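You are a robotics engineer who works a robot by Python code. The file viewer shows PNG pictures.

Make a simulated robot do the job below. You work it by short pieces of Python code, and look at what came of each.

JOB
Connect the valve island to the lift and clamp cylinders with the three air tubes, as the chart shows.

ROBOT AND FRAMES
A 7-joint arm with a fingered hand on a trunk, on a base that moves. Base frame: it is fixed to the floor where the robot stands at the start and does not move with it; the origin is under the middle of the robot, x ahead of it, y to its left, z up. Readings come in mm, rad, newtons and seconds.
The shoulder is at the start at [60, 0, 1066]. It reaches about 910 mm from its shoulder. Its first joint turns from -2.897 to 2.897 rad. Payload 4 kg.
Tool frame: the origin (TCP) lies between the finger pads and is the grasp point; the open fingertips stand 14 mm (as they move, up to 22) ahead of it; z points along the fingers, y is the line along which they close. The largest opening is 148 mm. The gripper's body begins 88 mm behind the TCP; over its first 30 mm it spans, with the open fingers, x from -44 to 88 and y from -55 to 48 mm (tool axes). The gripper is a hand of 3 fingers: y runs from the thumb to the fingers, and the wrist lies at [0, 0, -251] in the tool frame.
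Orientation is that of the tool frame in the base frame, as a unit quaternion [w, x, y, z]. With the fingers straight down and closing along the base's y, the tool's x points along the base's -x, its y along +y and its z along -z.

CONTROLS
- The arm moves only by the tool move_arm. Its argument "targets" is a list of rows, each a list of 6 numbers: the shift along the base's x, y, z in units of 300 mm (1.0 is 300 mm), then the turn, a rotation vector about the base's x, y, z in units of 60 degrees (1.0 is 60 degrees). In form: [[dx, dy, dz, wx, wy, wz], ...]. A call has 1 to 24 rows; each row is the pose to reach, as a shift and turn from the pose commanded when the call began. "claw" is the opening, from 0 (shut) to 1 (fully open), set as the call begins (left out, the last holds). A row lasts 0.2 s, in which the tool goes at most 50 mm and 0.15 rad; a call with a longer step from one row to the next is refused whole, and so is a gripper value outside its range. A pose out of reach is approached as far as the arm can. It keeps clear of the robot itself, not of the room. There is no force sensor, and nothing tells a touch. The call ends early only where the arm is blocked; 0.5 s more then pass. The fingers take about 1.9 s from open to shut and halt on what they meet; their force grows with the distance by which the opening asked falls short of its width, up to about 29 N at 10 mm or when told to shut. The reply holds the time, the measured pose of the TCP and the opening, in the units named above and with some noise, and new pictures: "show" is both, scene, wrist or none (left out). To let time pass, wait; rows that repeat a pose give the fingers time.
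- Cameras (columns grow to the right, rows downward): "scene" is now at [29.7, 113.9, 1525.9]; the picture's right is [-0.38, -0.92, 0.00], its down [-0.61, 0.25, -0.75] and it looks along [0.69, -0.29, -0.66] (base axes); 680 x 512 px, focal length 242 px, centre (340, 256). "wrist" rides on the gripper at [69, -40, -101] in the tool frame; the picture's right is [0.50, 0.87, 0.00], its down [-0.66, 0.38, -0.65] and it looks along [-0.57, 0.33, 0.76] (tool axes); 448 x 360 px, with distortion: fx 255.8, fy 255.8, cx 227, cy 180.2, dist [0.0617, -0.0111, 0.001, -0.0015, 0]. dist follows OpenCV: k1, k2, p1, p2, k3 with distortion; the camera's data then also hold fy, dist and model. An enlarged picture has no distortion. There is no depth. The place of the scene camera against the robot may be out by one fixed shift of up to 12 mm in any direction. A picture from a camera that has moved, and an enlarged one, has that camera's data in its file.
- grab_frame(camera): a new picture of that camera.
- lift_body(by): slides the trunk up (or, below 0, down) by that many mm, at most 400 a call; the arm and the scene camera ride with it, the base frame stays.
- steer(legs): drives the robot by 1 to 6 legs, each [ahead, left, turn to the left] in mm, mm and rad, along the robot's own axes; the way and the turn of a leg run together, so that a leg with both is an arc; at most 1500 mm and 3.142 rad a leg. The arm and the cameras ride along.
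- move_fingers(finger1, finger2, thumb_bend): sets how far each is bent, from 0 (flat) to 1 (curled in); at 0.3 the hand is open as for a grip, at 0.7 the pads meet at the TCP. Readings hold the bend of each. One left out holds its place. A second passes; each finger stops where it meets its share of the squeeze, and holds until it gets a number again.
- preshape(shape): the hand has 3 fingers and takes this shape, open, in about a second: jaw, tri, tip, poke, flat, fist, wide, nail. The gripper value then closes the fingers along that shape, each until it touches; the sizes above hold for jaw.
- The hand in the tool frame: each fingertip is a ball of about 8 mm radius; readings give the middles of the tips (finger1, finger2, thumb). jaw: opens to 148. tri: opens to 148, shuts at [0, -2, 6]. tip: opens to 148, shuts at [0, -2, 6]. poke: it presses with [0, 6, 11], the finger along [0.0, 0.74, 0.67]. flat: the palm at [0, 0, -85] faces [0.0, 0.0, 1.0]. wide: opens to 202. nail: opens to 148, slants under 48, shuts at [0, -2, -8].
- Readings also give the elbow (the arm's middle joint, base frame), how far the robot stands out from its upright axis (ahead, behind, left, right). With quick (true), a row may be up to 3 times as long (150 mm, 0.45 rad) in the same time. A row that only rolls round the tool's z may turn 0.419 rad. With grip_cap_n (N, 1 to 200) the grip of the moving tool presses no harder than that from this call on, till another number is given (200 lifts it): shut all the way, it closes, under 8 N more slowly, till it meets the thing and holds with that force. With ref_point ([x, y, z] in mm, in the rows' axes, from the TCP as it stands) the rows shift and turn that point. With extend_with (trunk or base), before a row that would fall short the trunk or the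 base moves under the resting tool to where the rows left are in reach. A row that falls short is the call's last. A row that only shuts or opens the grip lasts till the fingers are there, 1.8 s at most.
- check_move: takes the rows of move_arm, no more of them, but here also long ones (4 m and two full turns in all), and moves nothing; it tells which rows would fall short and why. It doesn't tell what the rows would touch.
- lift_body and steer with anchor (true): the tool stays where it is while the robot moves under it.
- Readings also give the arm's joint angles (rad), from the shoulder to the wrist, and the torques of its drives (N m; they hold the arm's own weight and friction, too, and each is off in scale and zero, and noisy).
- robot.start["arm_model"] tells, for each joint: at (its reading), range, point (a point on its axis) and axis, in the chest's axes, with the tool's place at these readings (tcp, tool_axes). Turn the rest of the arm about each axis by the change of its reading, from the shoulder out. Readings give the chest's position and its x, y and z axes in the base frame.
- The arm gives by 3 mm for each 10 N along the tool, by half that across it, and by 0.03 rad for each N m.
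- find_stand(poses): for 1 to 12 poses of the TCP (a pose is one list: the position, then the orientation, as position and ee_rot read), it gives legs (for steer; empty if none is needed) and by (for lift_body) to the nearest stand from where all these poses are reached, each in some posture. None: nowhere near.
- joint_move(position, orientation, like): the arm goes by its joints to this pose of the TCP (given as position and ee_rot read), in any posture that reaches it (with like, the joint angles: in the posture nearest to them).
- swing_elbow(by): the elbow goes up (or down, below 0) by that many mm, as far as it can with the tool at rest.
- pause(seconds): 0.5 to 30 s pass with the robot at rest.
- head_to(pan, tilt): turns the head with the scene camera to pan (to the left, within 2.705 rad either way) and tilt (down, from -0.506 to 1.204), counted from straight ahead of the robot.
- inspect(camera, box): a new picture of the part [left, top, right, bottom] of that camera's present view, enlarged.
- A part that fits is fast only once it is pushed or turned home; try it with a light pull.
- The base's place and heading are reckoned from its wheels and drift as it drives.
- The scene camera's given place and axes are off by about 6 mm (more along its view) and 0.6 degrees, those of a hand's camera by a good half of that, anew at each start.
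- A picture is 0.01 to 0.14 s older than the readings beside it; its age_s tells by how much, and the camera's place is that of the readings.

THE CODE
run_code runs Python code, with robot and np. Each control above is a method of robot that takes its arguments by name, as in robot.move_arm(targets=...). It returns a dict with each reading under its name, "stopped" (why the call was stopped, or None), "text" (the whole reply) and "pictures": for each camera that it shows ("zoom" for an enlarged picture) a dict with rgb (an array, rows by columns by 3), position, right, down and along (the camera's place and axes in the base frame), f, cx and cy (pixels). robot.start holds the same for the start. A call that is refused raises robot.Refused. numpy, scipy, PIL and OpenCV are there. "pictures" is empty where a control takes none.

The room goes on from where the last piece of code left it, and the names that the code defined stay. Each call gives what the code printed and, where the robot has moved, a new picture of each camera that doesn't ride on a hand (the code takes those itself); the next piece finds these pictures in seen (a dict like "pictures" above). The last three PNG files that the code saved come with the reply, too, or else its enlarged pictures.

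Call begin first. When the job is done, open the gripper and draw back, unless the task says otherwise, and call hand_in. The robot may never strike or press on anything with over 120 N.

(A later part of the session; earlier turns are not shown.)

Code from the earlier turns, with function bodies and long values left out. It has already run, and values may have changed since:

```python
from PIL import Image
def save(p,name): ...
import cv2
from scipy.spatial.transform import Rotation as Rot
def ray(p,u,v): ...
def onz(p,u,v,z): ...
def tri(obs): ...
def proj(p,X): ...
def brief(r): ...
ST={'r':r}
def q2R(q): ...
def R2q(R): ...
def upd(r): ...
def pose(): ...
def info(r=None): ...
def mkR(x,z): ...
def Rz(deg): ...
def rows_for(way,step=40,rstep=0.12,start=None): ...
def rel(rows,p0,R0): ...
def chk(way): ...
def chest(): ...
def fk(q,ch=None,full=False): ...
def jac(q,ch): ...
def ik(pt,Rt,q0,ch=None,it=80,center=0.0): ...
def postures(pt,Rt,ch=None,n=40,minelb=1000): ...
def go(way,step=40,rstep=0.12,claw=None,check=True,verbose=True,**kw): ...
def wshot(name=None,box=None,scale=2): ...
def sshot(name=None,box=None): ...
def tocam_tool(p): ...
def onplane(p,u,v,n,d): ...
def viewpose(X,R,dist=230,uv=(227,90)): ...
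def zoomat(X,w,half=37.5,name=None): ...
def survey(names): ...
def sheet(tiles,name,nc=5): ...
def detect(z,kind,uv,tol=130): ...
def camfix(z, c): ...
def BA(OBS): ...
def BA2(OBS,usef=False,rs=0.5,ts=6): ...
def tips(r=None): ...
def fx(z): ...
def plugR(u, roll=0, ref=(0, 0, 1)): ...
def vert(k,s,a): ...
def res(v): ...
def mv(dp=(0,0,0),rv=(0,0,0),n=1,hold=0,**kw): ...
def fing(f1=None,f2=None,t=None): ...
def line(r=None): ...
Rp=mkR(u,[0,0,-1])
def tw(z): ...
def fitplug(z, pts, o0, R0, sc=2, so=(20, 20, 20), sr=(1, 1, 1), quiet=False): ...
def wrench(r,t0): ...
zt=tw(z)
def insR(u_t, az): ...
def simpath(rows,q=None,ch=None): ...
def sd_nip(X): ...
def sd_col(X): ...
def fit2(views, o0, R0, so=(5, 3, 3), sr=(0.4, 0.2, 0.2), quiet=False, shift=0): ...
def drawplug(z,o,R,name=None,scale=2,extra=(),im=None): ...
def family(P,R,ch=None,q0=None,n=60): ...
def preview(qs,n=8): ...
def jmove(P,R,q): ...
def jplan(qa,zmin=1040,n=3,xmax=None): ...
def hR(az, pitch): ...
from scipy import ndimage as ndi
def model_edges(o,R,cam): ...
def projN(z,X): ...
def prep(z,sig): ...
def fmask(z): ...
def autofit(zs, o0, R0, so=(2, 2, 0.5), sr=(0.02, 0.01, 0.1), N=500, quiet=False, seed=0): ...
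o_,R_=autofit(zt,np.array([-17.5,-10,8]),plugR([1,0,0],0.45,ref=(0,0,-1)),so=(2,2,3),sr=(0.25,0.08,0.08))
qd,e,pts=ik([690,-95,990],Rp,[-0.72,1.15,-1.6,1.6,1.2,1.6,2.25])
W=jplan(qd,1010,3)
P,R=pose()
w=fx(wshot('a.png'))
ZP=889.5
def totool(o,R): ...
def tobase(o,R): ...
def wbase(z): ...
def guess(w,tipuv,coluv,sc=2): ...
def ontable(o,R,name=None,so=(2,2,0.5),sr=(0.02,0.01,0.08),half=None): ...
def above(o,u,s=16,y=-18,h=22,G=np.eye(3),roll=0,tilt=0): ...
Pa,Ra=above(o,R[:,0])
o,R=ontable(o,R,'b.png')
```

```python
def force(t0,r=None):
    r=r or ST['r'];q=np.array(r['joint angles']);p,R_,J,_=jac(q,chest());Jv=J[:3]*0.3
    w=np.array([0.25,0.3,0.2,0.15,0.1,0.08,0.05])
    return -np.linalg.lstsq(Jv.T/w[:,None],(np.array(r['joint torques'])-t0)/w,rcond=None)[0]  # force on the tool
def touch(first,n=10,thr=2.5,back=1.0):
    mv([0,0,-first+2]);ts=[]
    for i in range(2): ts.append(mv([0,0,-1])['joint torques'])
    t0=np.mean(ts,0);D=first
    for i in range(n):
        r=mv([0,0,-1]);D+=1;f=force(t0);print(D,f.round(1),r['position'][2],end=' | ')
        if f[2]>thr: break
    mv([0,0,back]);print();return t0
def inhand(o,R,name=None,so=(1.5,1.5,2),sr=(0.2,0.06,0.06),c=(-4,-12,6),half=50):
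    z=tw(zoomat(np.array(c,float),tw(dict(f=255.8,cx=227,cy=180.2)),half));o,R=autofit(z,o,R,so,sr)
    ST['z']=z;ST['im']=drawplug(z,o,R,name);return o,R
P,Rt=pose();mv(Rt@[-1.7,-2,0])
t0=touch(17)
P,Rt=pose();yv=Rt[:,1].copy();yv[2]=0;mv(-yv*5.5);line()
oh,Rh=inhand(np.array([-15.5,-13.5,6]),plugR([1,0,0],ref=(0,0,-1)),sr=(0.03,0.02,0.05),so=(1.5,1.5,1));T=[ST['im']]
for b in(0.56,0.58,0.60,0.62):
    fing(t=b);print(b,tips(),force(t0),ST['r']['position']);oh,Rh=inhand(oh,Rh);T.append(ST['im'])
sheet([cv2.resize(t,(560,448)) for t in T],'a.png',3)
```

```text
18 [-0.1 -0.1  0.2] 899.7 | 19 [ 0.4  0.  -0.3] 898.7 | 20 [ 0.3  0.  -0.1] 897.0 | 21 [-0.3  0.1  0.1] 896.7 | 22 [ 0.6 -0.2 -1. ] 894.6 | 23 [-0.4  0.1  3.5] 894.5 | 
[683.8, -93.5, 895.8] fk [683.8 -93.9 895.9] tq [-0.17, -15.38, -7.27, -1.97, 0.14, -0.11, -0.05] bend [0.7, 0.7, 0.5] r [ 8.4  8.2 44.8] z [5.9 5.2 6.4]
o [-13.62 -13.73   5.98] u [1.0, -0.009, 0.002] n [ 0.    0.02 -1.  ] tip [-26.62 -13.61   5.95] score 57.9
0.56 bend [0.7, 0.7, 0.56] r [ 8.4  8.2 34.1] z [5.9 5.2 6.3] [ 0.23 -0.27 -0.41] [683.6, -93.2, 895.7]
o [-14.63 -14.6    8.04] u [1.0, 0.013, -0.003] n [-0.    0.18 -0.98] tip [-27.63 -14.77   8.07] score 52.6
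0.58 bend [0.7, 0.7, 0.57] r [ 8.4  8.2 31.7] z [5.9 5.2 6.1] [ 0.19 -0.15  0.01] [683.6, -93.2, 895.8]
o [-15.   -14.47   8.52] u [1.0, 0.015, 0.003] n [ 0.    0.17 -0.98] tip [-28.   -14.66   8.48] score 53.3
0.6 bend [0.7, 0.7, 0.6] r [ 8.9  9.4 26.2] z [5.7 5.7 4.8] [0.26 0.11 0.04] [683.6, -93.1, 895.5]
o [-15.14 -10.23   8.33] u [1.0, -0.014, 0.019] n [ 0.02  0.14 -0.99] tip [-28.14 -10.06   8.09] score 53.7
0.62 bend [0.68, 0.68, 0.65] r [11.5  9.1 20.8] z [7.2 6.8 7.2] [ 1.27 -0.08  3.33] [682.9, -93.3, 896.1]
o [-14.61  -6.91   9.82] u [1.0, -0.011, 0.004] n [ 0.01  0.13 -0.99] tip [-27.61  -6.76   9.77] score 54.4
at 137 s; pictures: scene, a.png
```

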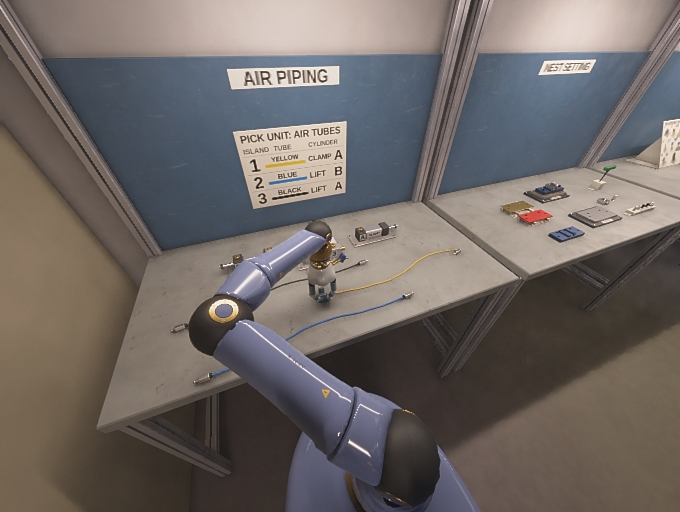

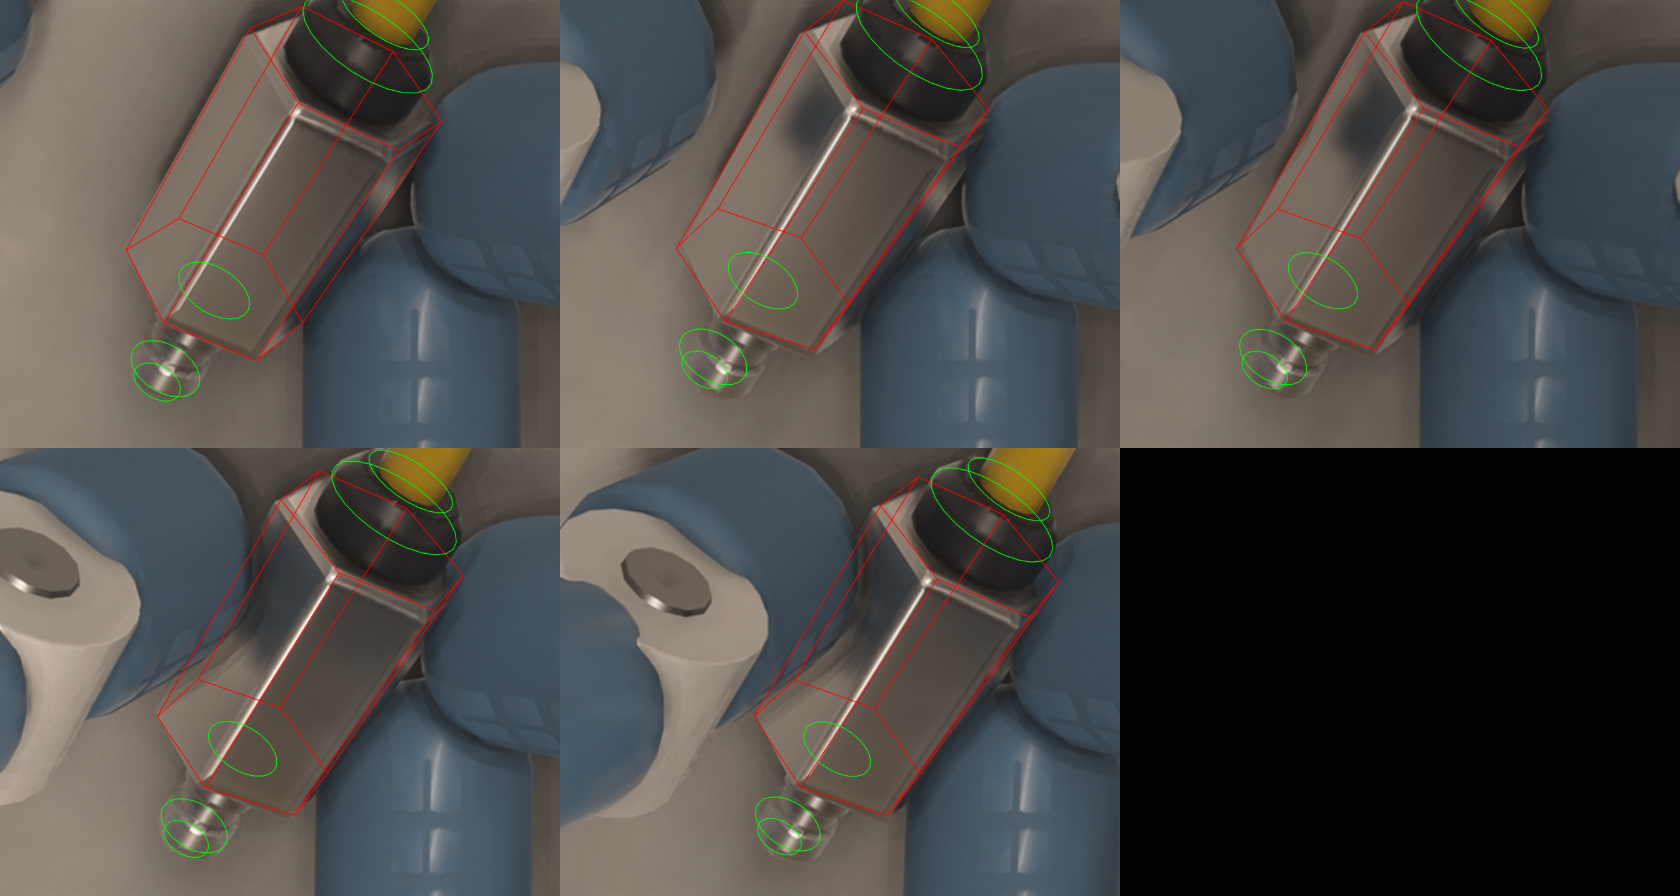

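```python
T=[]
def obs(tag=''):
    global oh,Rh
    print(tag,ST['r']['time_s'],tips(),ST['r']['opening'],end='  ');oh,Rh=inhand(oh,Rh);T.append(cv2.resize(ST['im'],(560,448)))
mv([0,0,6],n=2);obs('up6')
mv([0,0,14],n=2);obs('up20')
for i in range(3): upd(robot.pause(seconds=3));obs('wait')
sheet(T,'a.png',3);sshot('b.png',[300,275,345,309]);
```

```text
up6 137.4 bend [0.71, 0.7, 0.59] r [ 6.   7.6 25.2] z [4.1 5.  5.2] 13.7  o [-15.95 -13.55   8.99] u [0.998, 0.053, 0.039] n [ 0.03  0.24 -0.97] tip [-28.93 -14.24   8.48] score 45.7
up20 138.1 bend [0.71, 0.7, 0.61] r [ 7.4  8.3 22.6] z [5.2 5.2 4.1] 10.5  o [-17.29 -12.39  14.25] u [0.996, 0.077, 0.048] n [ 0.04  0.16 -0.99] tip [-30.24 -13.39  13.62] score 40.4
wait 141.1 bend [0.71, 0.7, 0.61] r [ 7.4  8.3 22.6] z [5.2 5.2 4.1] 10.5  o [-17.5  -12.27  14.61] u [0.995, 0.078, 0.061] n [ 0.05  0.16 -0.99] tip [-30.44 -13.29  13.81] score 49.4
wait 144.1 bend [0.71, 0.7, 0.61] r [ 7.4  8.3 22.6] z [5.2 5.2 4.1] 10.5  o [-17.62 -12.25  14.75] u [0.995, 0.079, 0.063] n [ 0.05  0.16 -0.99] tip [-30.55 -13.27  13.94] score 46.7
wait 147.1 bend [0.71, 0.7, 0.61] r [ 7.4  8.3 22.6] z [5.2 5.2 4.1] 10.5  o [-17.46 -12.3   14.56] u [0.995, 0.079, 0.059] n [ 0.05  0.16 -0.99] tip [-30.4  -13.33  13.79] score 44.4
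at 147 s; pictures: scene, a.png, b.png
```

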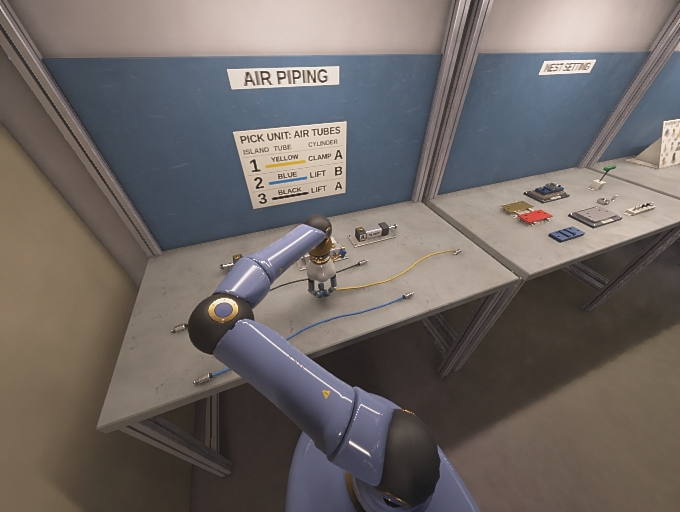

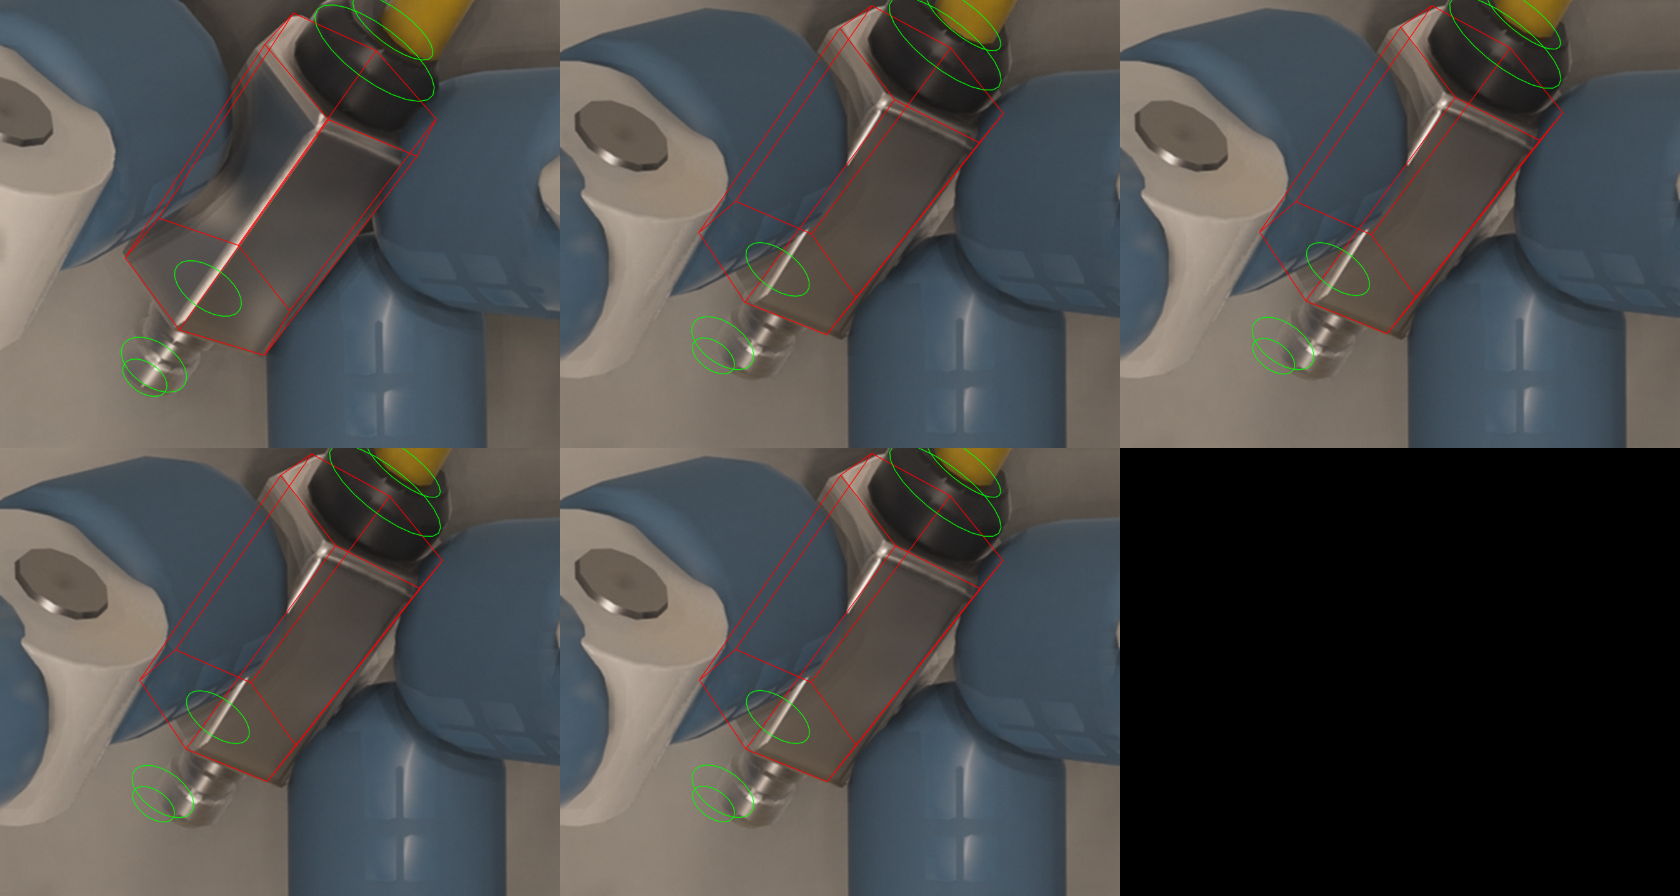

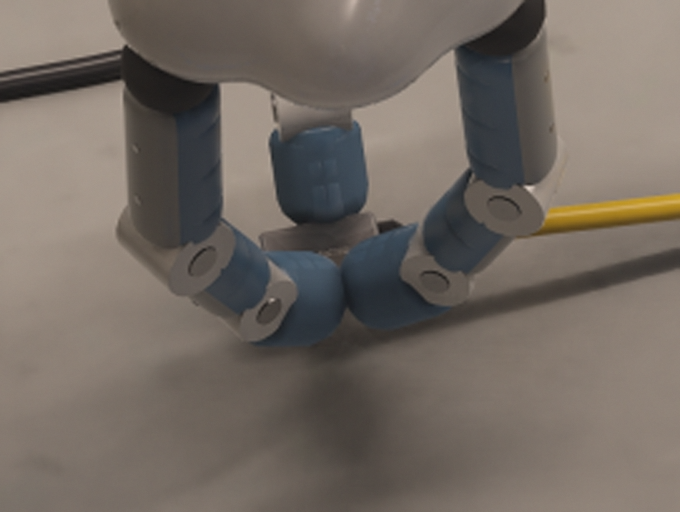

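```python
mv([0,0,-11],n=3);fing(0.70,0.70,0.52);print(tips())
mv([0,0,12],n=2)
P,Rt=pose();mv(Rt@[0,3,0])
o,R=tobase(np.array([-16,-15,27.]),plugR([1,0,0],ref=(0,0,-1)));o[2]=ZP
o,R=ontable(o,R,'a.png',so=(3,3,0.5),sr=(0.02,0.01,0.1));print(totool(o,R));line()
```

```text
bend [0.7, 0.69, 0.52] r [ 7.4  8.4 41.2] z [6.3 6.4 5.9]
o [698.52 -83.84 889.35] u [-0.208, -0.978, 0.0] n [-0.01  0.    1.  ] tip [701.23 -71.12 889.35] score 52.6
(array([-13.26, -15.41,  26.56]), array([[ 1.  , -0.05,  0.  ],
       [-0.05, -1.  ,  0.01],
       [ 0.  , -0.01, -1.  ]]))
[680.3, -92.6, 916.0] fk [680.5 -92.3 916.8] tq [-0.04, -15.44, -7.55, -2.27, -0.03, -0.14, -0.04] bend [0.7, 0.69, 0.52] r [ 7.4  8.4 41.2] z [6.3 6.4 5.9]
at 151 s; pictures: scene, a.png
```

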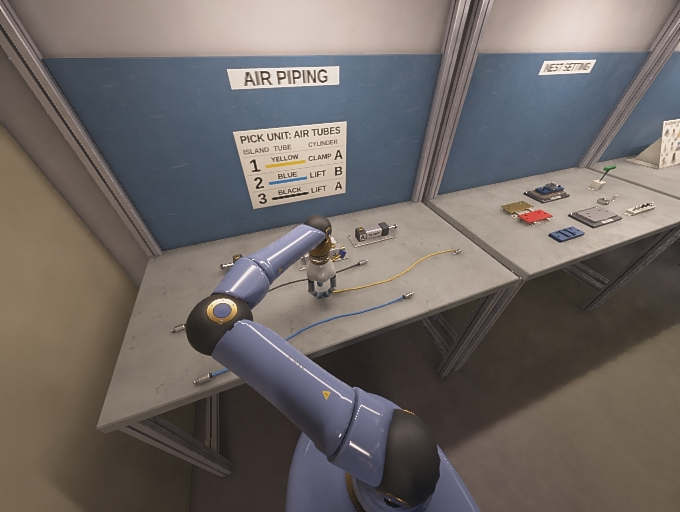

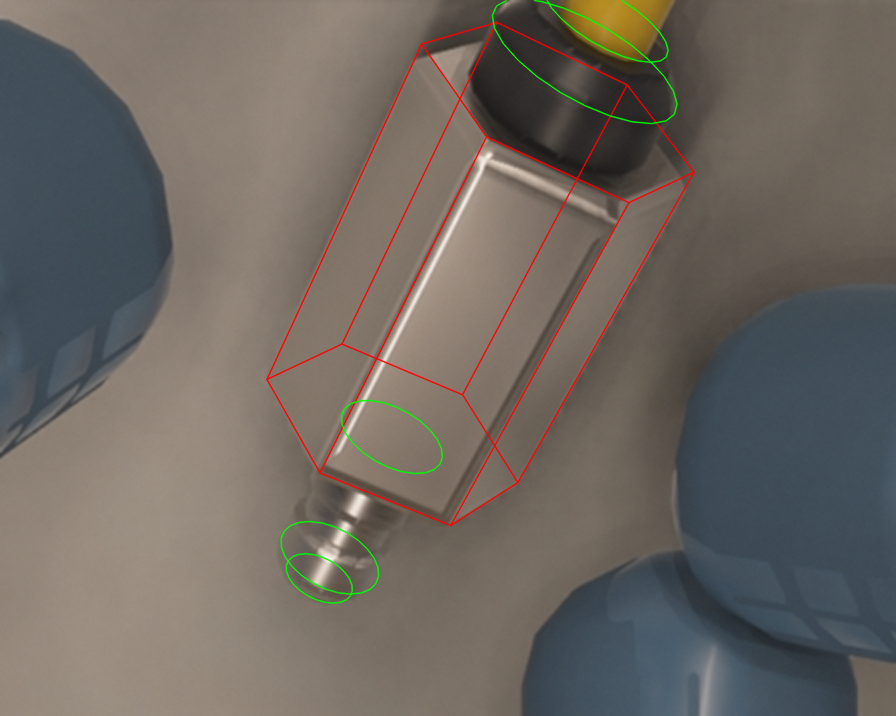

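```python
import inspect as _i
src=open if False else None
def model_edges(o,R,cam):
    c=R.T@(cam-o);Ps=[];Ds=[];Ws=[]
    a=8.9;s0,s1=0.35,25.1
    fv=[np.array([0,np.cos((k+.5)*np.pi/3),np.sin((k+.5)*np.pi/3)])@c>7.9 for k in range(6)]
    def seg(A,B,n,w=1):
        t=(np.arange(n)+.5)/n;Ps.append(A+t[:,None]*(B-A));Ds.append(np.tile((B-A)/np.linalg.norm(B-A),(n,1)));Ws.append(np.full(n,w))
    for k in range(6):
        if fv[k] or fv[k-1]: seg(vert(k,s0+1,a),vert(k,s1-1,a),12,1 if fv[k]!=fv[k-1] else 0.5)
        if fv[k] or c[0]<0: seg(vert(k,s0,a),vert(k+1,s0,a),6)
        if fv[k] or c[0]>26: seg(vert(k,s1,a),vert(k+1,s1,a),6,0.6)
    ph=np.arctan2(c[2],c[1]);rc=np.hypot(c[1],c[2])
    def cyl(sa,ra,sb,rb,n,w=1):
        for sg in(1,-1):
            t=ph+sg*np.arccos(ra/rc);e=np.array([0,np.cos(t),np.sin(t)]);seg(np.array([sa,0,0])+e*ra,np.array([sb,0,0])+e*rb,n,w)
    def arc(s,r,t0,t1,n,w=1):
        t=ph+np.linspace(t0,t1,n);Ps.append(np.c_[np.full(n,s),r*np.cos(t),r*np.sin(t)]);Ds.append(np.c_[0*t,-np.sin(t),np.cos(t)]);Ws.append(np.full(n,w))
    cyl(-11,3.6,-8,3.6,4,2);cyl(-5,3.6,-1,3.6,4,1.5);cyl(26.5,6,28.6,6,3,1.5);cyl(32.5,3,37,3,4,1)
    if c[0]>0: arc(-13,2.45,-0.9,0.9,6,2);arc(31.3,3.05,-1.3,1.3,6,1);arc(25.6,6,-1.3,1.3,8,0.7);arc(-11.3,3.5,1.0,1.5,2,2);arc(-11.3,3.5,-1.5,-1.0,2,2)
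    else: arc(-13,2.45,2.1,4.2,6,1.5)
    P=np.vstack(Ps);D=np.vstack(Ds);W=np.concatenate(Ws)
    t=np.linspace(1.5,40,20);v=c-P;v/=np.linalg.norm(v,axis=1)[:,None];X=P[:,None]+t[None,:,None]*v[:,None]
    rr=np.hypot(X[...,1],X[...,2]);hid=(((X[...,0]>0.5)&(X[...,0]<25)&(rr<7.8))|((X[...,0]>=25)&(X[...,0]<30)&(rr<5.6)&(np.hypot(P[:,1],P[:,2])>6.5)[:,None])).any(1)
    return P[~hid],D[~hid],W[~hid]
def aim(o,u,**k):
    Pa,Ra=above(o,u,**k);P,R=pose();mv(Pa-P,Rot.from_matrix(Ra@R.T).as_rotvec(),n=2)
aim(o,R[:,0],s=15,y=-16,h=20)
fing(0.69,0.69,0.53)
t0=touch(17,back=0.5)
P,Rt=pose();yv=Rt[:,1].copy();yv[2]=0;mv(-yv*4.0,grip_cap_n=16);line()
T=[];oh,Rh=np.array([-15,-12,6.]),plugR([1,0,0],ref=(0,0,-1));obs('open')
fing(t=0.585);obs('near')
fing(0.76,0.76,0.72);obs('shut');print(force(t0))
for i in range(3): upd(robot.pause(seconds=0.5));print(ST['r']['time_s'],tips(),force(t0))
obs('wait')
mv([0,0,20],n=2);obs('up')
for i in range(4): upd(robot.pause(seconds=0.5));print(ST['r']['time_s'],tips())
obs('wait')
sheet(T,'a.png',3)
```

```text
18 [ 0.2  0.  -0.2] 897.4 | 19 [ 0.2 -0.1 -0.5] 897.4 | 20 [ 0.1 -0.4  0. ] 895.2 | 21 [ 0.4 -0.1  0.1] 895.1 | 22 [-1.  -0.1  3.3] 895.6 | 
[683.7, -97.7, 895.9] fk [683.5 -97.3 896.2] tq [-0.05, -14.54, -6.86, -1.91, 0.17, -0.14, -0.04] bend [0.7, 0.68, 0.53] r [ 9.  11.  40.2] z [5.1 4.6 6.4]
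open 158.1 bend [0.7, 0.68, 0.53] r [ 9.  11.  40.2] z [5.1 4.6 6.4] 29.6  o [-17.6  -13.83   8.02] u [0.996, -0.02, -0.087] n [-0.08  0.16 -0.98] tip [-30.55 -13.57   9.15] score 48.2
near 159.6 bend [0.69, 0.69, 0.58] r [ 9.9 10.3 31.5] z [5.7 5.7 6.4] 21.2  o [-18.65 -15.3    8.36] u [0.997, 0.019, -0.069] n [-0.07  0.15 -0.99] tip [-31.61 -15.55   9.25] score 50.4
shut 160.6 bend [0.71, 0.72, 0.65] r [ 7.7  4.9 25.1] z [ 4.8  1.8 10.8] 15.5  o [-19.02 -13.35  11.7 ] u [0.995, 0.059, -0.075] n [-0.06 -0.16 -0.98] tip [-31.96 -14.13  12.67] score 48.7
[ 4.74 -0.83 10.5 ]
161.2 bend [0.71, 0.72, 0.66] r [ 7.7  5.7 24.9] z [ 4.8  1.7 11.4] [ 4.96 -0.9  10.62]
161.7 bend [0.71, 0.72, 0.66] r [ 7.7  5.7 24.9] z [ 4.8  1.7 11.4] [ 4.95 -0.95 11.04]
162.2 bend [0.71, 0.72, 0.66] r [ 7.7  5.7 24.9] z [ 4.8  1.7 11.4] [ 5.02 -0.96 10.62]
wait 162.2 bend [0.71, 0.72, 0.66] r [ 7.7  5.7 24.9] z [ 4.8  1.7 11.4] 15.4  o [-19.62 -12.64  12.87] u [0.995, 0.052, -0.081] n [-0.07 -0.21 -0.98] tip [-32.56 -13.32  13.92] score 53.9
up 163.1 bend [0.7, 0.72, 0.67] r [ 7.   6.2 24.3] z [ 4.7  2.2 11.8] 14.7  o [-18.9  -11.42  12.39] u [0.996, 0.066, -0.062] n [-0.04 -0.33 -0.94] tip [-31.85 -12.28  13.19] score 50.6
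163.6 bend [0.7, 0.72, 0.69] r [ 7.   6.  22.7] z [ 4.7  1.9 12.8]
164.1 bend [0.7, 0.72, 0.69] r [ 7.   7.  22.7] z [ 4.7  1.8 12.8]
164.6 bend [0.7, 0.72, 0.69] r [ 7.   7.  22.7] z [ 4.7  1.8 12.8]
165.1 bend [0.7, 0.72, 0.69] r [ 7.   7.  22.7] z [ 4.7  1.8 12.8]
wait 165.1 bend [0.7, 0.72, 0.69] r [ 7.   7.  22.7] z [ 4.7  1.8 12.8] 14.8  o [-17.77 -12.51  13.46] u [0.991, 0.105, -0.079] n [-0.04 -0.34 -0.94] tip [-30.65 -13.88  14.49] score 52.1
at 165 s; pictures: scene, a.png
```

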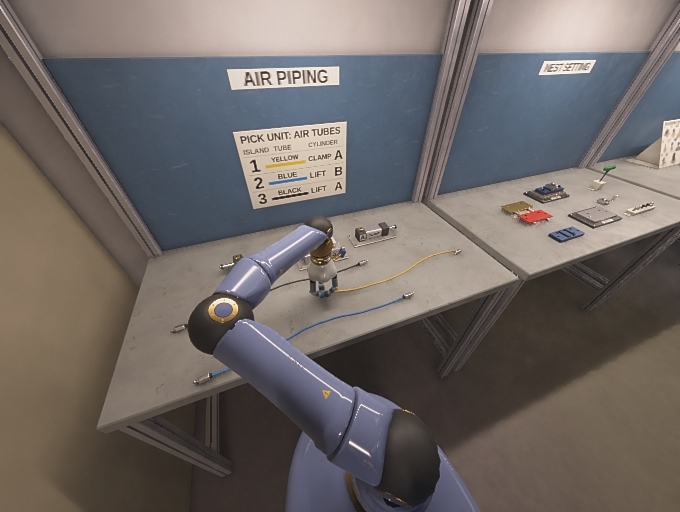

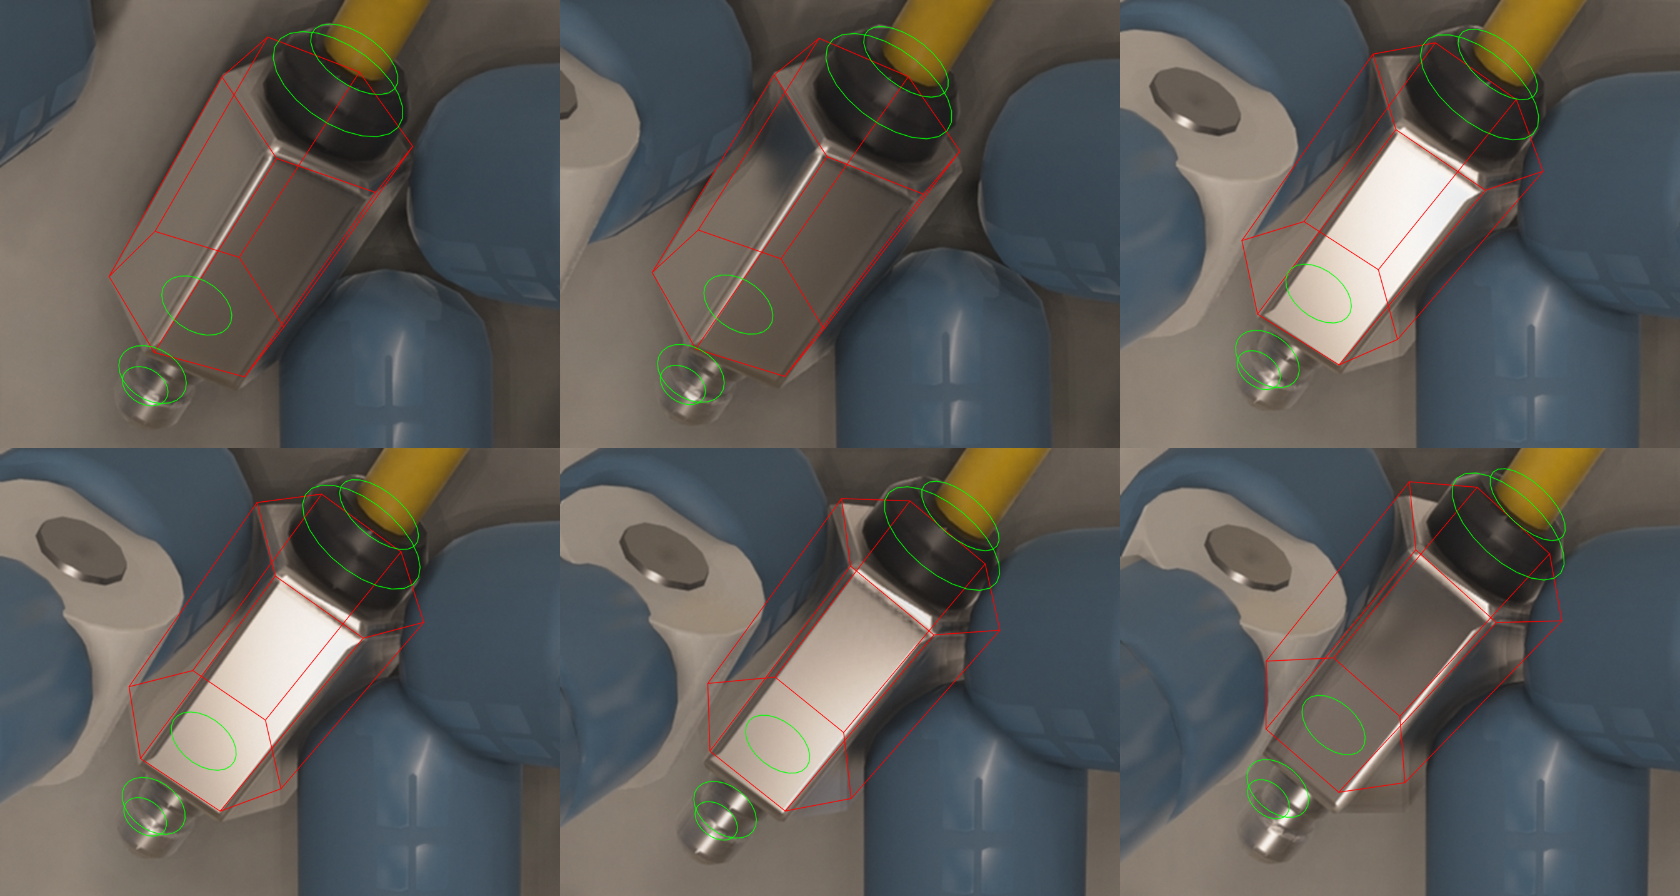

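```python
mv([0,0,-14],n=3);fing(0.695,0.695,0.53);print(tips())
mv([0,0,14],n=2)
P,Rt=pose();mv(Rt@[0,3,0])
o,R=tobase(np.array([-17,-15,27.]),plugR([1,0,0],ref=(0,0,-1)));o[2]=ZP
o,R=ontable(o,R,'a.png',so=(3,3,0.3),sr=(0.02,0.01,0.1));print(totool(o,R));line()
aim(o,R[:,0],s=13,y=-17,h=20)
t0=touch(17,back=0.7)
oh,Rh=inhand(np.array([-13,-17,5.8]),plugR([1,0,0],ref=(0,0,-1)),so=(2,2,0.2),sr=(0.01,0.005,0.06),c=(-3,-15,6))
im=ST['im'];
def drawtips(z,im,sc=2):
    for t in ST['r']['fingertips']:
        c=(proj(z,t)+0.5)*sc-0.5;rr=8*z['f']/((np.array(t)-z['position'])@z['along'])*sc;cv2.circle(im,(int(c[0]),int(c[1])),int(rr),(255,255,0),1,cv2.LINE_AA)
    return im
Image.fromarray(drawtips(ST['z'],im)).save('b.png')
z=tw(wshot(None,[110,60,290,204]));Image.fromarray(drawtips(z,drawplug(z,oh,Rh))).save('c.png')
```

```text
bend [0.69, 0.69, 0.53] r [11.2 10.7 41.1] z [5.9 4.8 6.3]
o [696.13 -80.7  889.33] u [-0.195, -0.981, 0.009] n [-0.01  0.01  1.  ] tip [698.66 -67.95 889.21] score 59.0
(array([-18.91, -12.23,  24.46]), array([[ 1.  , -0.01, -0.01],
       [-0.01, -1.  ,  0.01],
       [-0.01, -0.01, -1.  ]]))
[680.2, -96.6, 913.8] fk [680.4 -96.1 914.5] tq [-0.15, -15.19, -7.44, -2.32, 0.05, -0.14, -0.01] bend [0.69, 0.69, 0.53] r [11.2  9.2 39.9] z [5.9 5.7 5.3]
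18 [ 0.   0.  -0.4] 896.5 | 19 [ 0.1  0.  -0.2] 897.3 | 20 [-0.3 -0.1  0.1] 895.8 | 21 [0.2 0.2 0.4] 894.2 | 22 [-0.6  0.1  2.7] 894.3 | 
o [-13.08 -16.87   5.83] u [1.0, 0.003, -0.004] n [-0.    0.01 -1.  ] tip [-26.08 -16.91   5.89] score 56.3
at 174 s; pictures: scene, a.png, b.png, c.png
```

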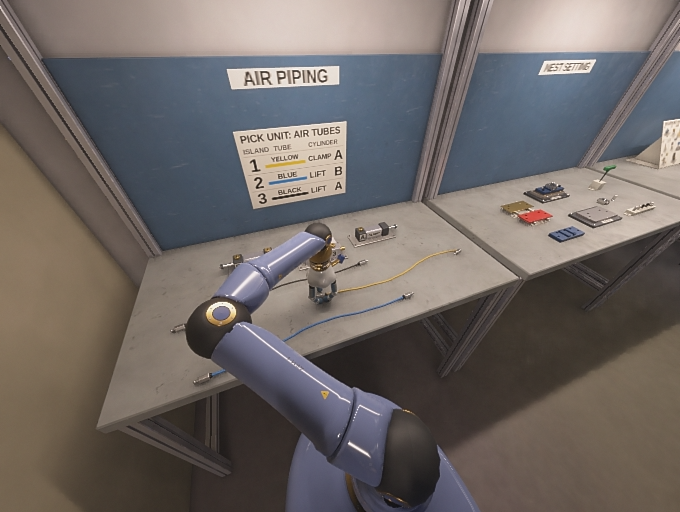

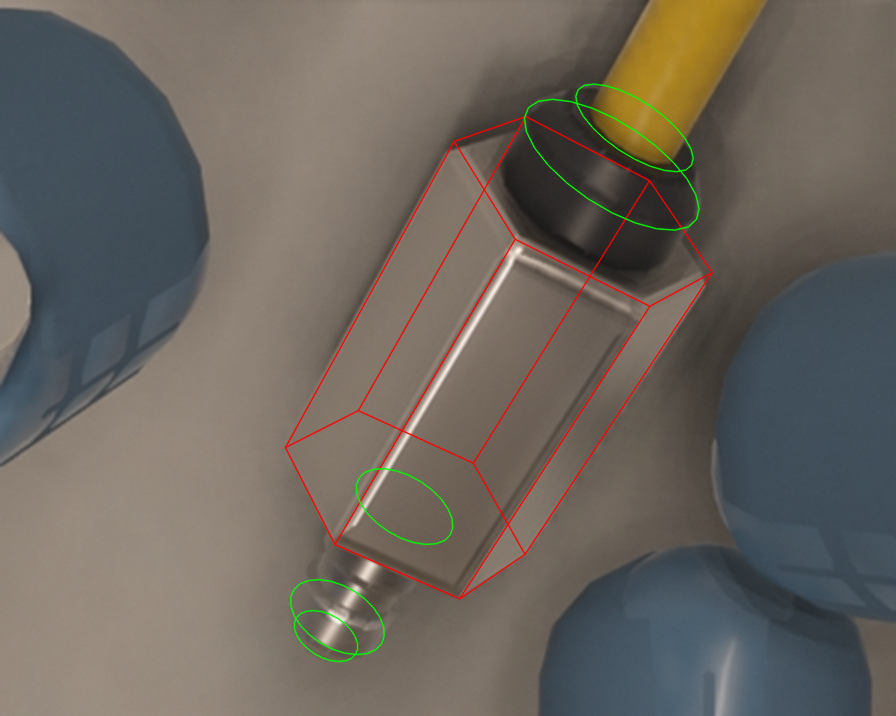

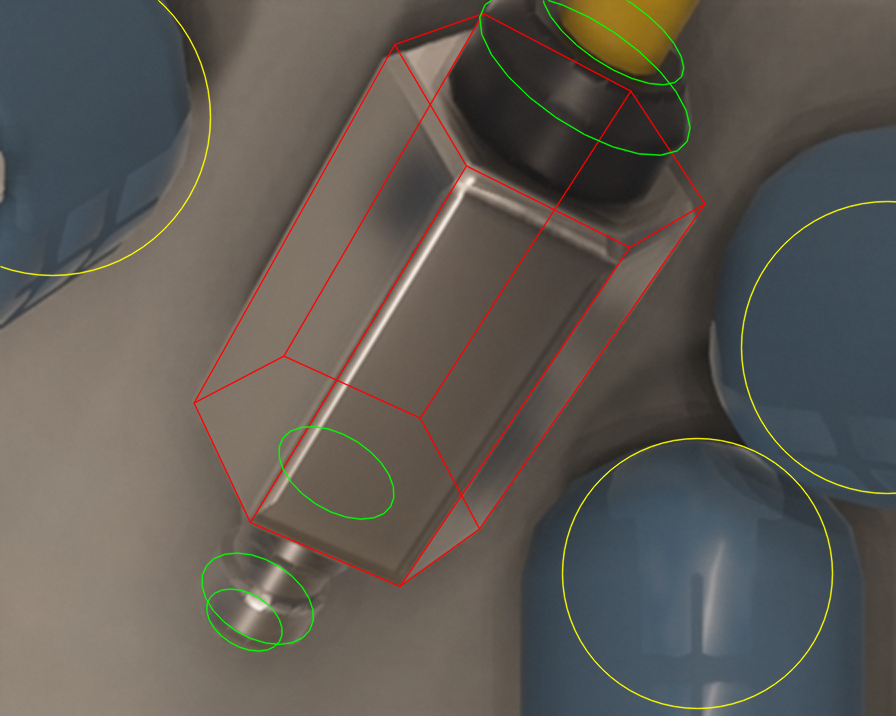

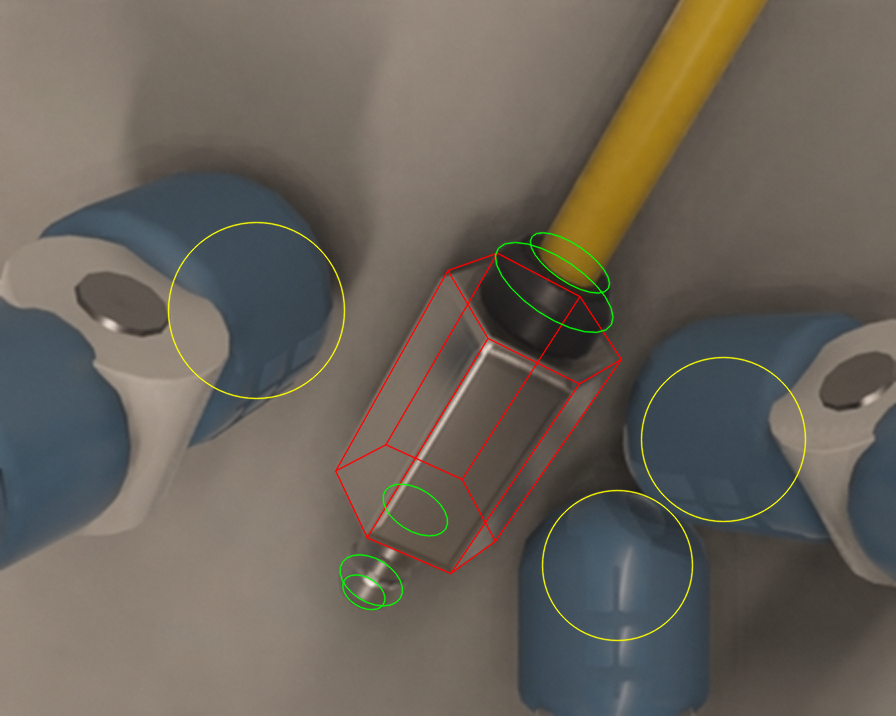

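```python
P,Rt=pose();yv=Rt[:,1].copy();yv[2]=0;mv(-yv*4.5,grip_cap_n=22)
T=[]
def snap(tag=''):
    print(tag,ST['r']['time_s'],tips(),ST['r']['opening']);z=tw(zoomat(np.array([-4,-10,8.]),tw(dict(f=255.8,cx=227,cy=180.2)),55));ST['z']=z;T.append(cv2.resize(z['rgb'],(560,448),interpolation=cv2.INTER_CUBIC));return z
fing(t=0.58);fing(t=0.74);snap('shut')
mv([0,0,25],n=3);snap('up')
upd(robot.pause(seconds=3));snap('wait')
P,R=pose();hz=np.degrees(np.arctan2(R[1,0],R[0,0]));print(hz)
go([(P+[0,0,25],hR(hz,65))],rstep=0.06);snap('25')
go([(P+[0,0,35],hR(hz,45))],rstep=0.06);snap('45')
upd(robot.pause(seconds=3));snap('wait')
sheet(T,'a.png',3)
```

```text
shut 177.7 bend [0.69, 0.7, 0.63] r [11.2  8.7 25.9] z [5.2 6.  8.2] 16.7
up 178.9 bend [0.69, 0.69, 0.64] r [ 9.2 10.  24. ] z [5.3 6.1 8.5] 14.8
wait 181.9 bend [0.69, 0.69, 0.64] r [ 9.2 10.  24. ] z [5.3 6.1 8.5] 14.8
-101.19530448662984
t 183.9 pos [682.4, -90.1, 945.4] x [-0.177, -0.891, 0.418] z [-0.08, -0.41, -0.909] open 14.8 stop None
  J [-1.009, 1.37, -1.684, 1.705, 1.007, 1.403, 2.538] elbow [457.2, 222.6, 1139.5] base [166.2, -9.7, -0.103] chestz 1066.6
25 183.9 bend [0.69, 0.69, 0.64] r [ 9.2 10.  24. ] z [5.3 6.1 8.5] 14.8
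t 185.5 pos [681.6, -90.7, 952.4] x [-0.142, -0.691, 0.709] z [-0.131, -0.697, -0.705] open 14.8 stop None
  J [-1.089, 1.564, -1.756, 1.639, 0.852, 1.388, 2.688] elbow [440.2, 245.4, 1070.5] base [166.2, -9.6, -0.103] chestz 1060.5
45 185.5 bend [0.69, 0.69, 0.64] r [ 9.2 10.  24. ] z [5.3 6.1 8.5] 14.8
wait 188.5 bend [0.69, 0.69, 0.64] r [ 9.2 10.  24. ] z [5.3 6.1 8.5] 14.8
at 188 s; pictures: scene, a.png
```

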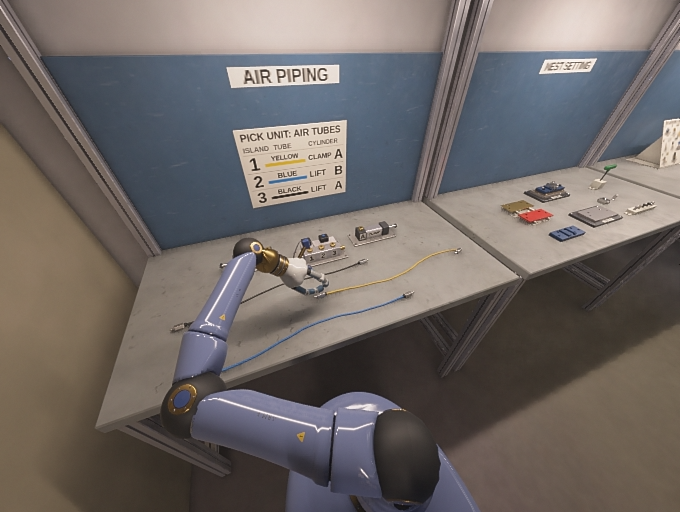

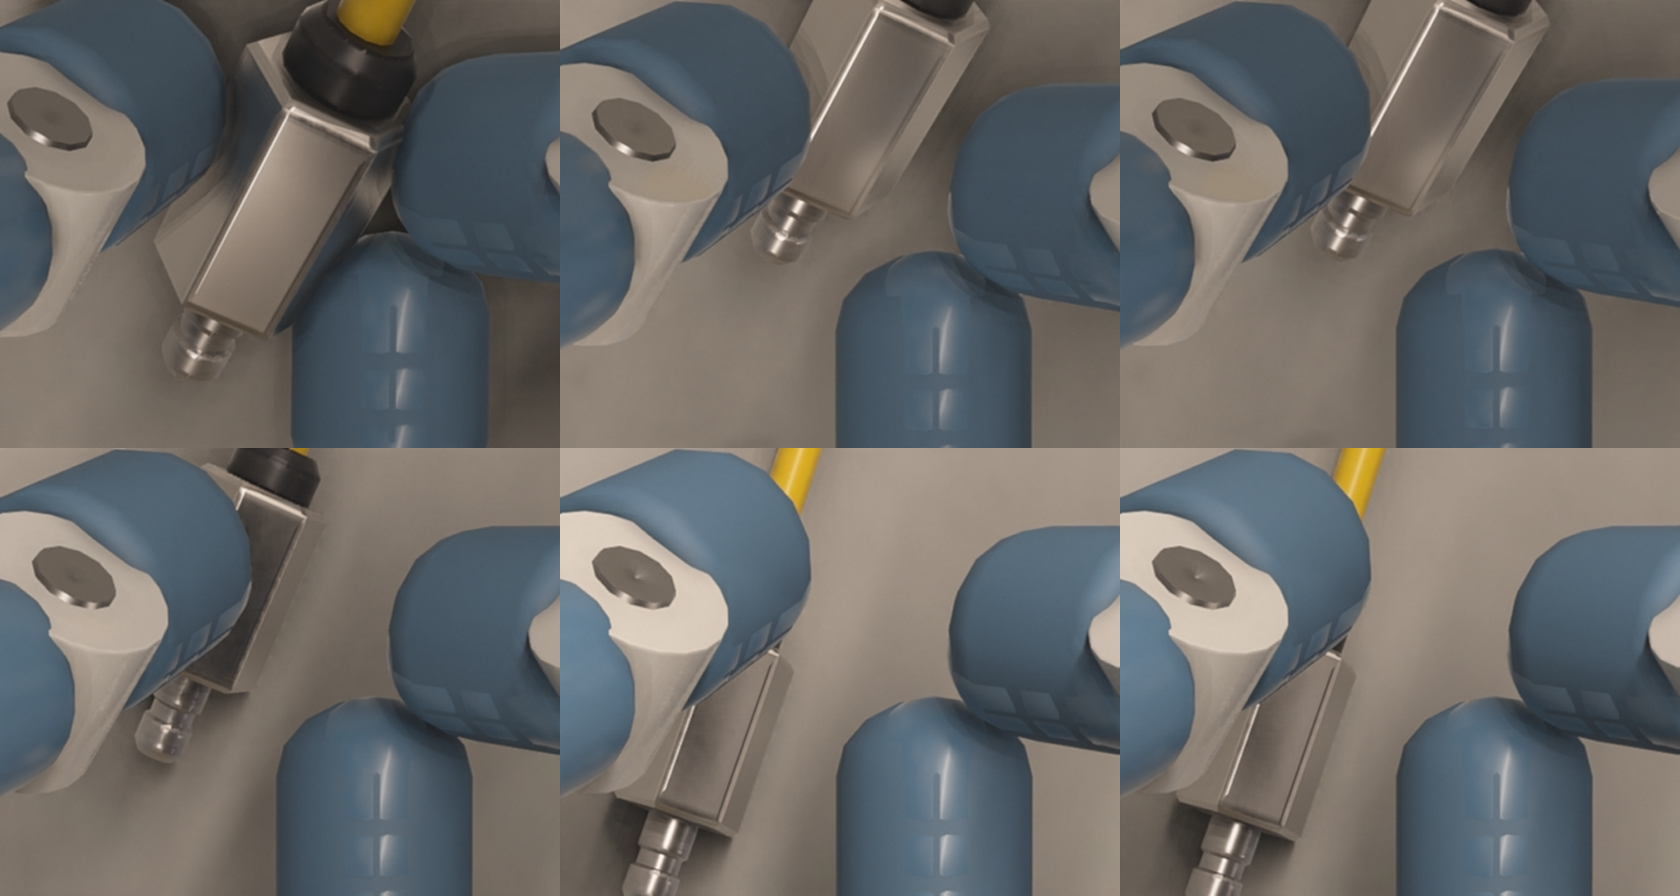

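```python
P,R=pose();go([(P+[0,0,-10],hR(hz,90))],verbose=False)
upd(robot.swing_elbow(by=60));info()
fing(0.695,0.695,0.53)
o,R=ontable(np.array([697,-81,ZP]),plugR([-0.195,-0.98,0]),'a.png',so=(3,3,0.3),sr=(0.02,0.01,0.1))
aim(o,R[:,0],s=13,y=-17,h=22,roll=9)
upd(robot.pause(seconds=0.5))
o,R=ontable(o,R,'a.png',so=(2,2,0.3),sr=(0.02,0.01,0.05));print(totool(o,R))
aim(o,R[:,0],s=13,y=-17,h=22,roll=9)
t0=touch(14,n=14,back=0.5);line()
Pt,Rt=pose();up_t=Rt.T@[0,0,1];print(up_t)
oh,Rh=inhand(np.array([-13,-17,5.8+21.5*0.158]),plugR([1,0,0],ref=up_t),'b.png',so=(2,2,0.2),sr=(0.01,0.005,0.06),c=(-3,-15,6))
```

```text
t 191.1 pos [681.1, -91.3, 943.6] x [-0.189, -0.982, 0.0] z [-0.003, 0.0, -1.0] open 14.8 stop None
  J [-0.799, 0.913, -1.351, 1.735, 0.93, 1.3, 2.463] elbow [458.1, 131.8, 1260.1] base [166.2, -9.7, -0.103] chestz 1061.4
o [693.36 -81.07 889.2 ] u [-0.136, -0.991, 0.014] n [-0.02  0.02  1.  ] tip [695.13 -68.19 889.03] score 50.0
o [693.63 -81.27 889.2 ] u [-0.14, -0.99, 0.01] n [-0.01  0.01  1.  ] tip [695.45 -68.4  889.07] score 61.0
(array([-12.53, -14.36,  26.87]), array([[ 1.  ,  0.  , -0.01],
       [ 0.  , -0.99, -0.14],
       [-0.01,  0.14, -0.99]]))
15 [-0.6  0.   1. ] 900.1 | 16 [ 0.6 -0.4 -1.5] 899.2 | 17 [-0.1  0.2  1.3] 899.2 | 18 [0.3 0.2 0.1] 896.9 | 19 [ 0.5 -0.1  0.2] 896.2 | 20 [0.3 0.1 1. ] 894.4 | 21 [-0.5  0.1  5.2] 897.0 | 
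[675.2, -91.7, 894.7] fk [674.4 -93.1 896.3] tq [0.29, -12.93, -5.62, -3.46, 0.16, -0.28, -0.02] bend [0.68, 0.7, 0.53] r [11.7  7.7 38.6] z [5.6 6.9 5.7]
[-0.   -0.15 -0.99]
o [-14.34 -16.09   9.05] u [1.0, 0.004, -0.002] n [-0.   -0.15 -0.99] tip [-27.34 -16.14   9.07] score 60.7
at 200 s; pictures: scene, a.png, b.png
```

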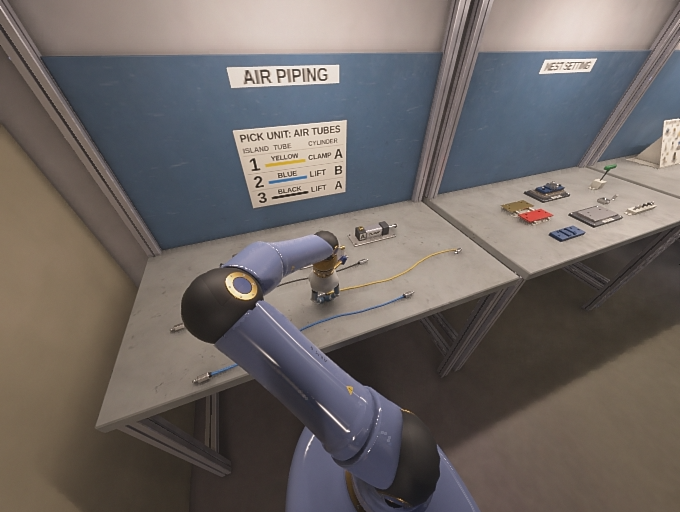

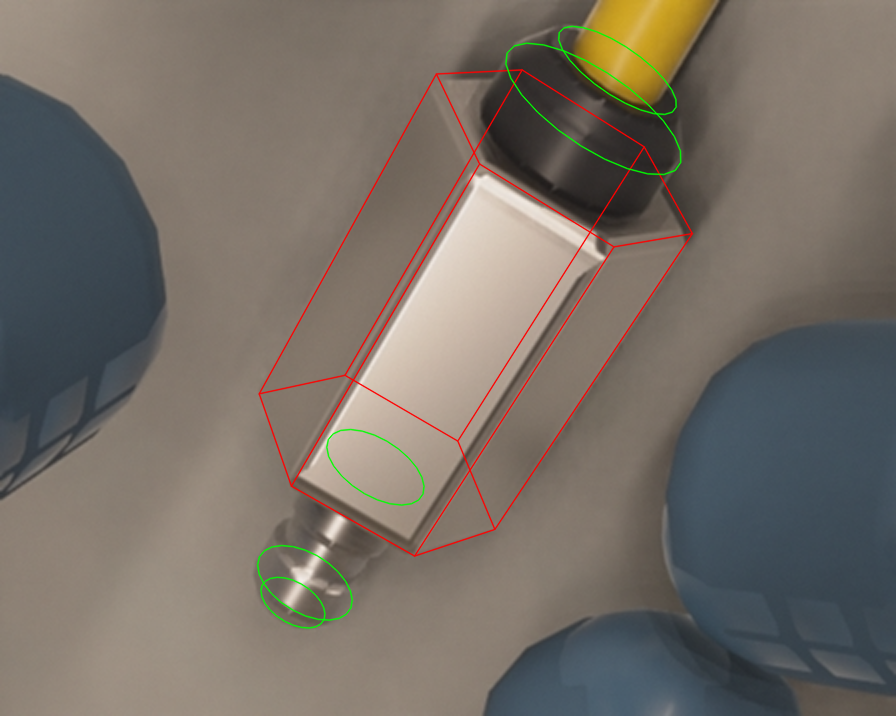

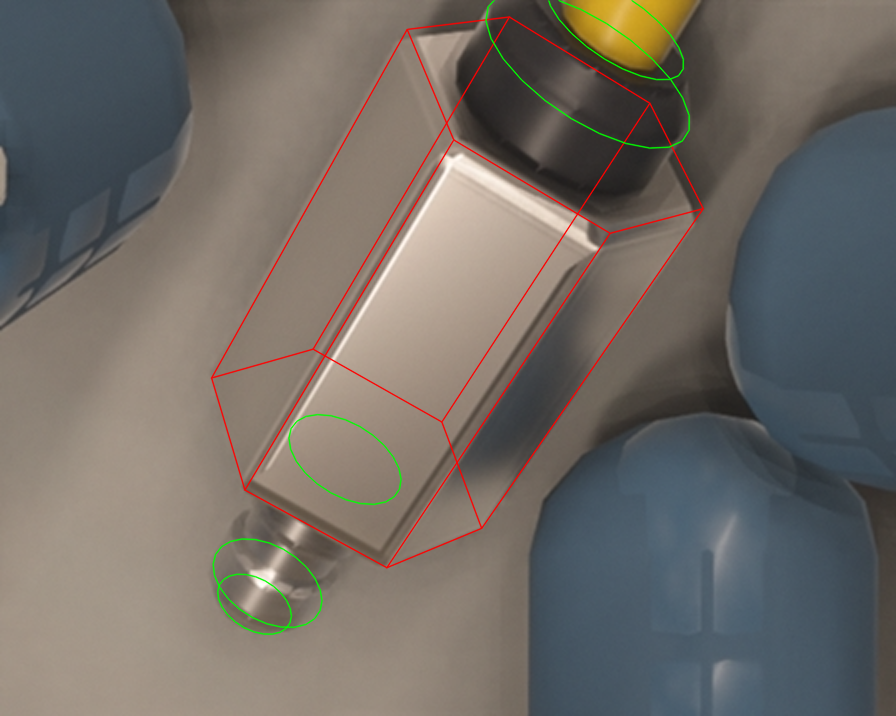

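```python
mv([0,0,1.0]);fing(0.695,0.695);print(tips())
P,Rt=pose();yv=Rt[:,1].copy();yv[2]=0;mv(-yv*3.8+Rt[:,0]*-1.0,grip_cap_n=200);mv([0,0,-0.7]);line()
T=[]
fing(t=0.585);snap('near');fing(t=0.72);snap('shut');print(force(t0))
upd(robot.pause(seconds=1));snap('wait');print(force(t0))
mv([0,0,5],n=2);snap('up5')
mv([0,0,15],n=2);snap('up20')
upd(robot.pause(seconds=3));snap('wait')
sheet(T,'a.png',3)
```

```text
bend [0.69, 0.69, 0.53] r [ 8.9  9.7 38.6] z [5.9 6.5 5.7]
[678.1, -89.8, 894.8] fk [677.6 -91.4 895.7] tq [0.26, -13.05, -5.83, -3.52, 0.09, -0.16, -0.02] bend [0.69, 0.69, 0.53] r [ 9.9 10.6 38.6] z [5.1 6.4 5.7]
near 205.2 bend [0.69, 0.69, 0.58] r [ 9.9  9.4 29.7] z [5.8 5.8 5. ] 22.8
shut 206.5 bend [0.69, 0.67, 0.69] r [ 9.8 12.2 18.8] z [ 5.6  6.9 11. ] 12.7
[-1.06  0.32  8.3 ]
wait 207.5 bend [0.68, 0.7, 0.69] r [10.6  8.7 19.3] z [ 5.9  5.  12.3] 12.3
[-1.86  0.73  9.45]
up5 208.3 bend [0.68, 0.7, 0.69] r [10.6  8.7 21.2] z [ 6.   5.  12.3] 12.2
up20 209.1 bend [0.68, 0.7, 0.69] r [10.7  8.3 21.2] z [ 7.4  4.9 12.3] 12.2
wait 212.1 bend [0.68, 0.7, 0.69] r [10.7  8.3 21.2] z [ 7.4  4.9 12.3] 12.2
at 212 s; pictures: scene, a.png
```

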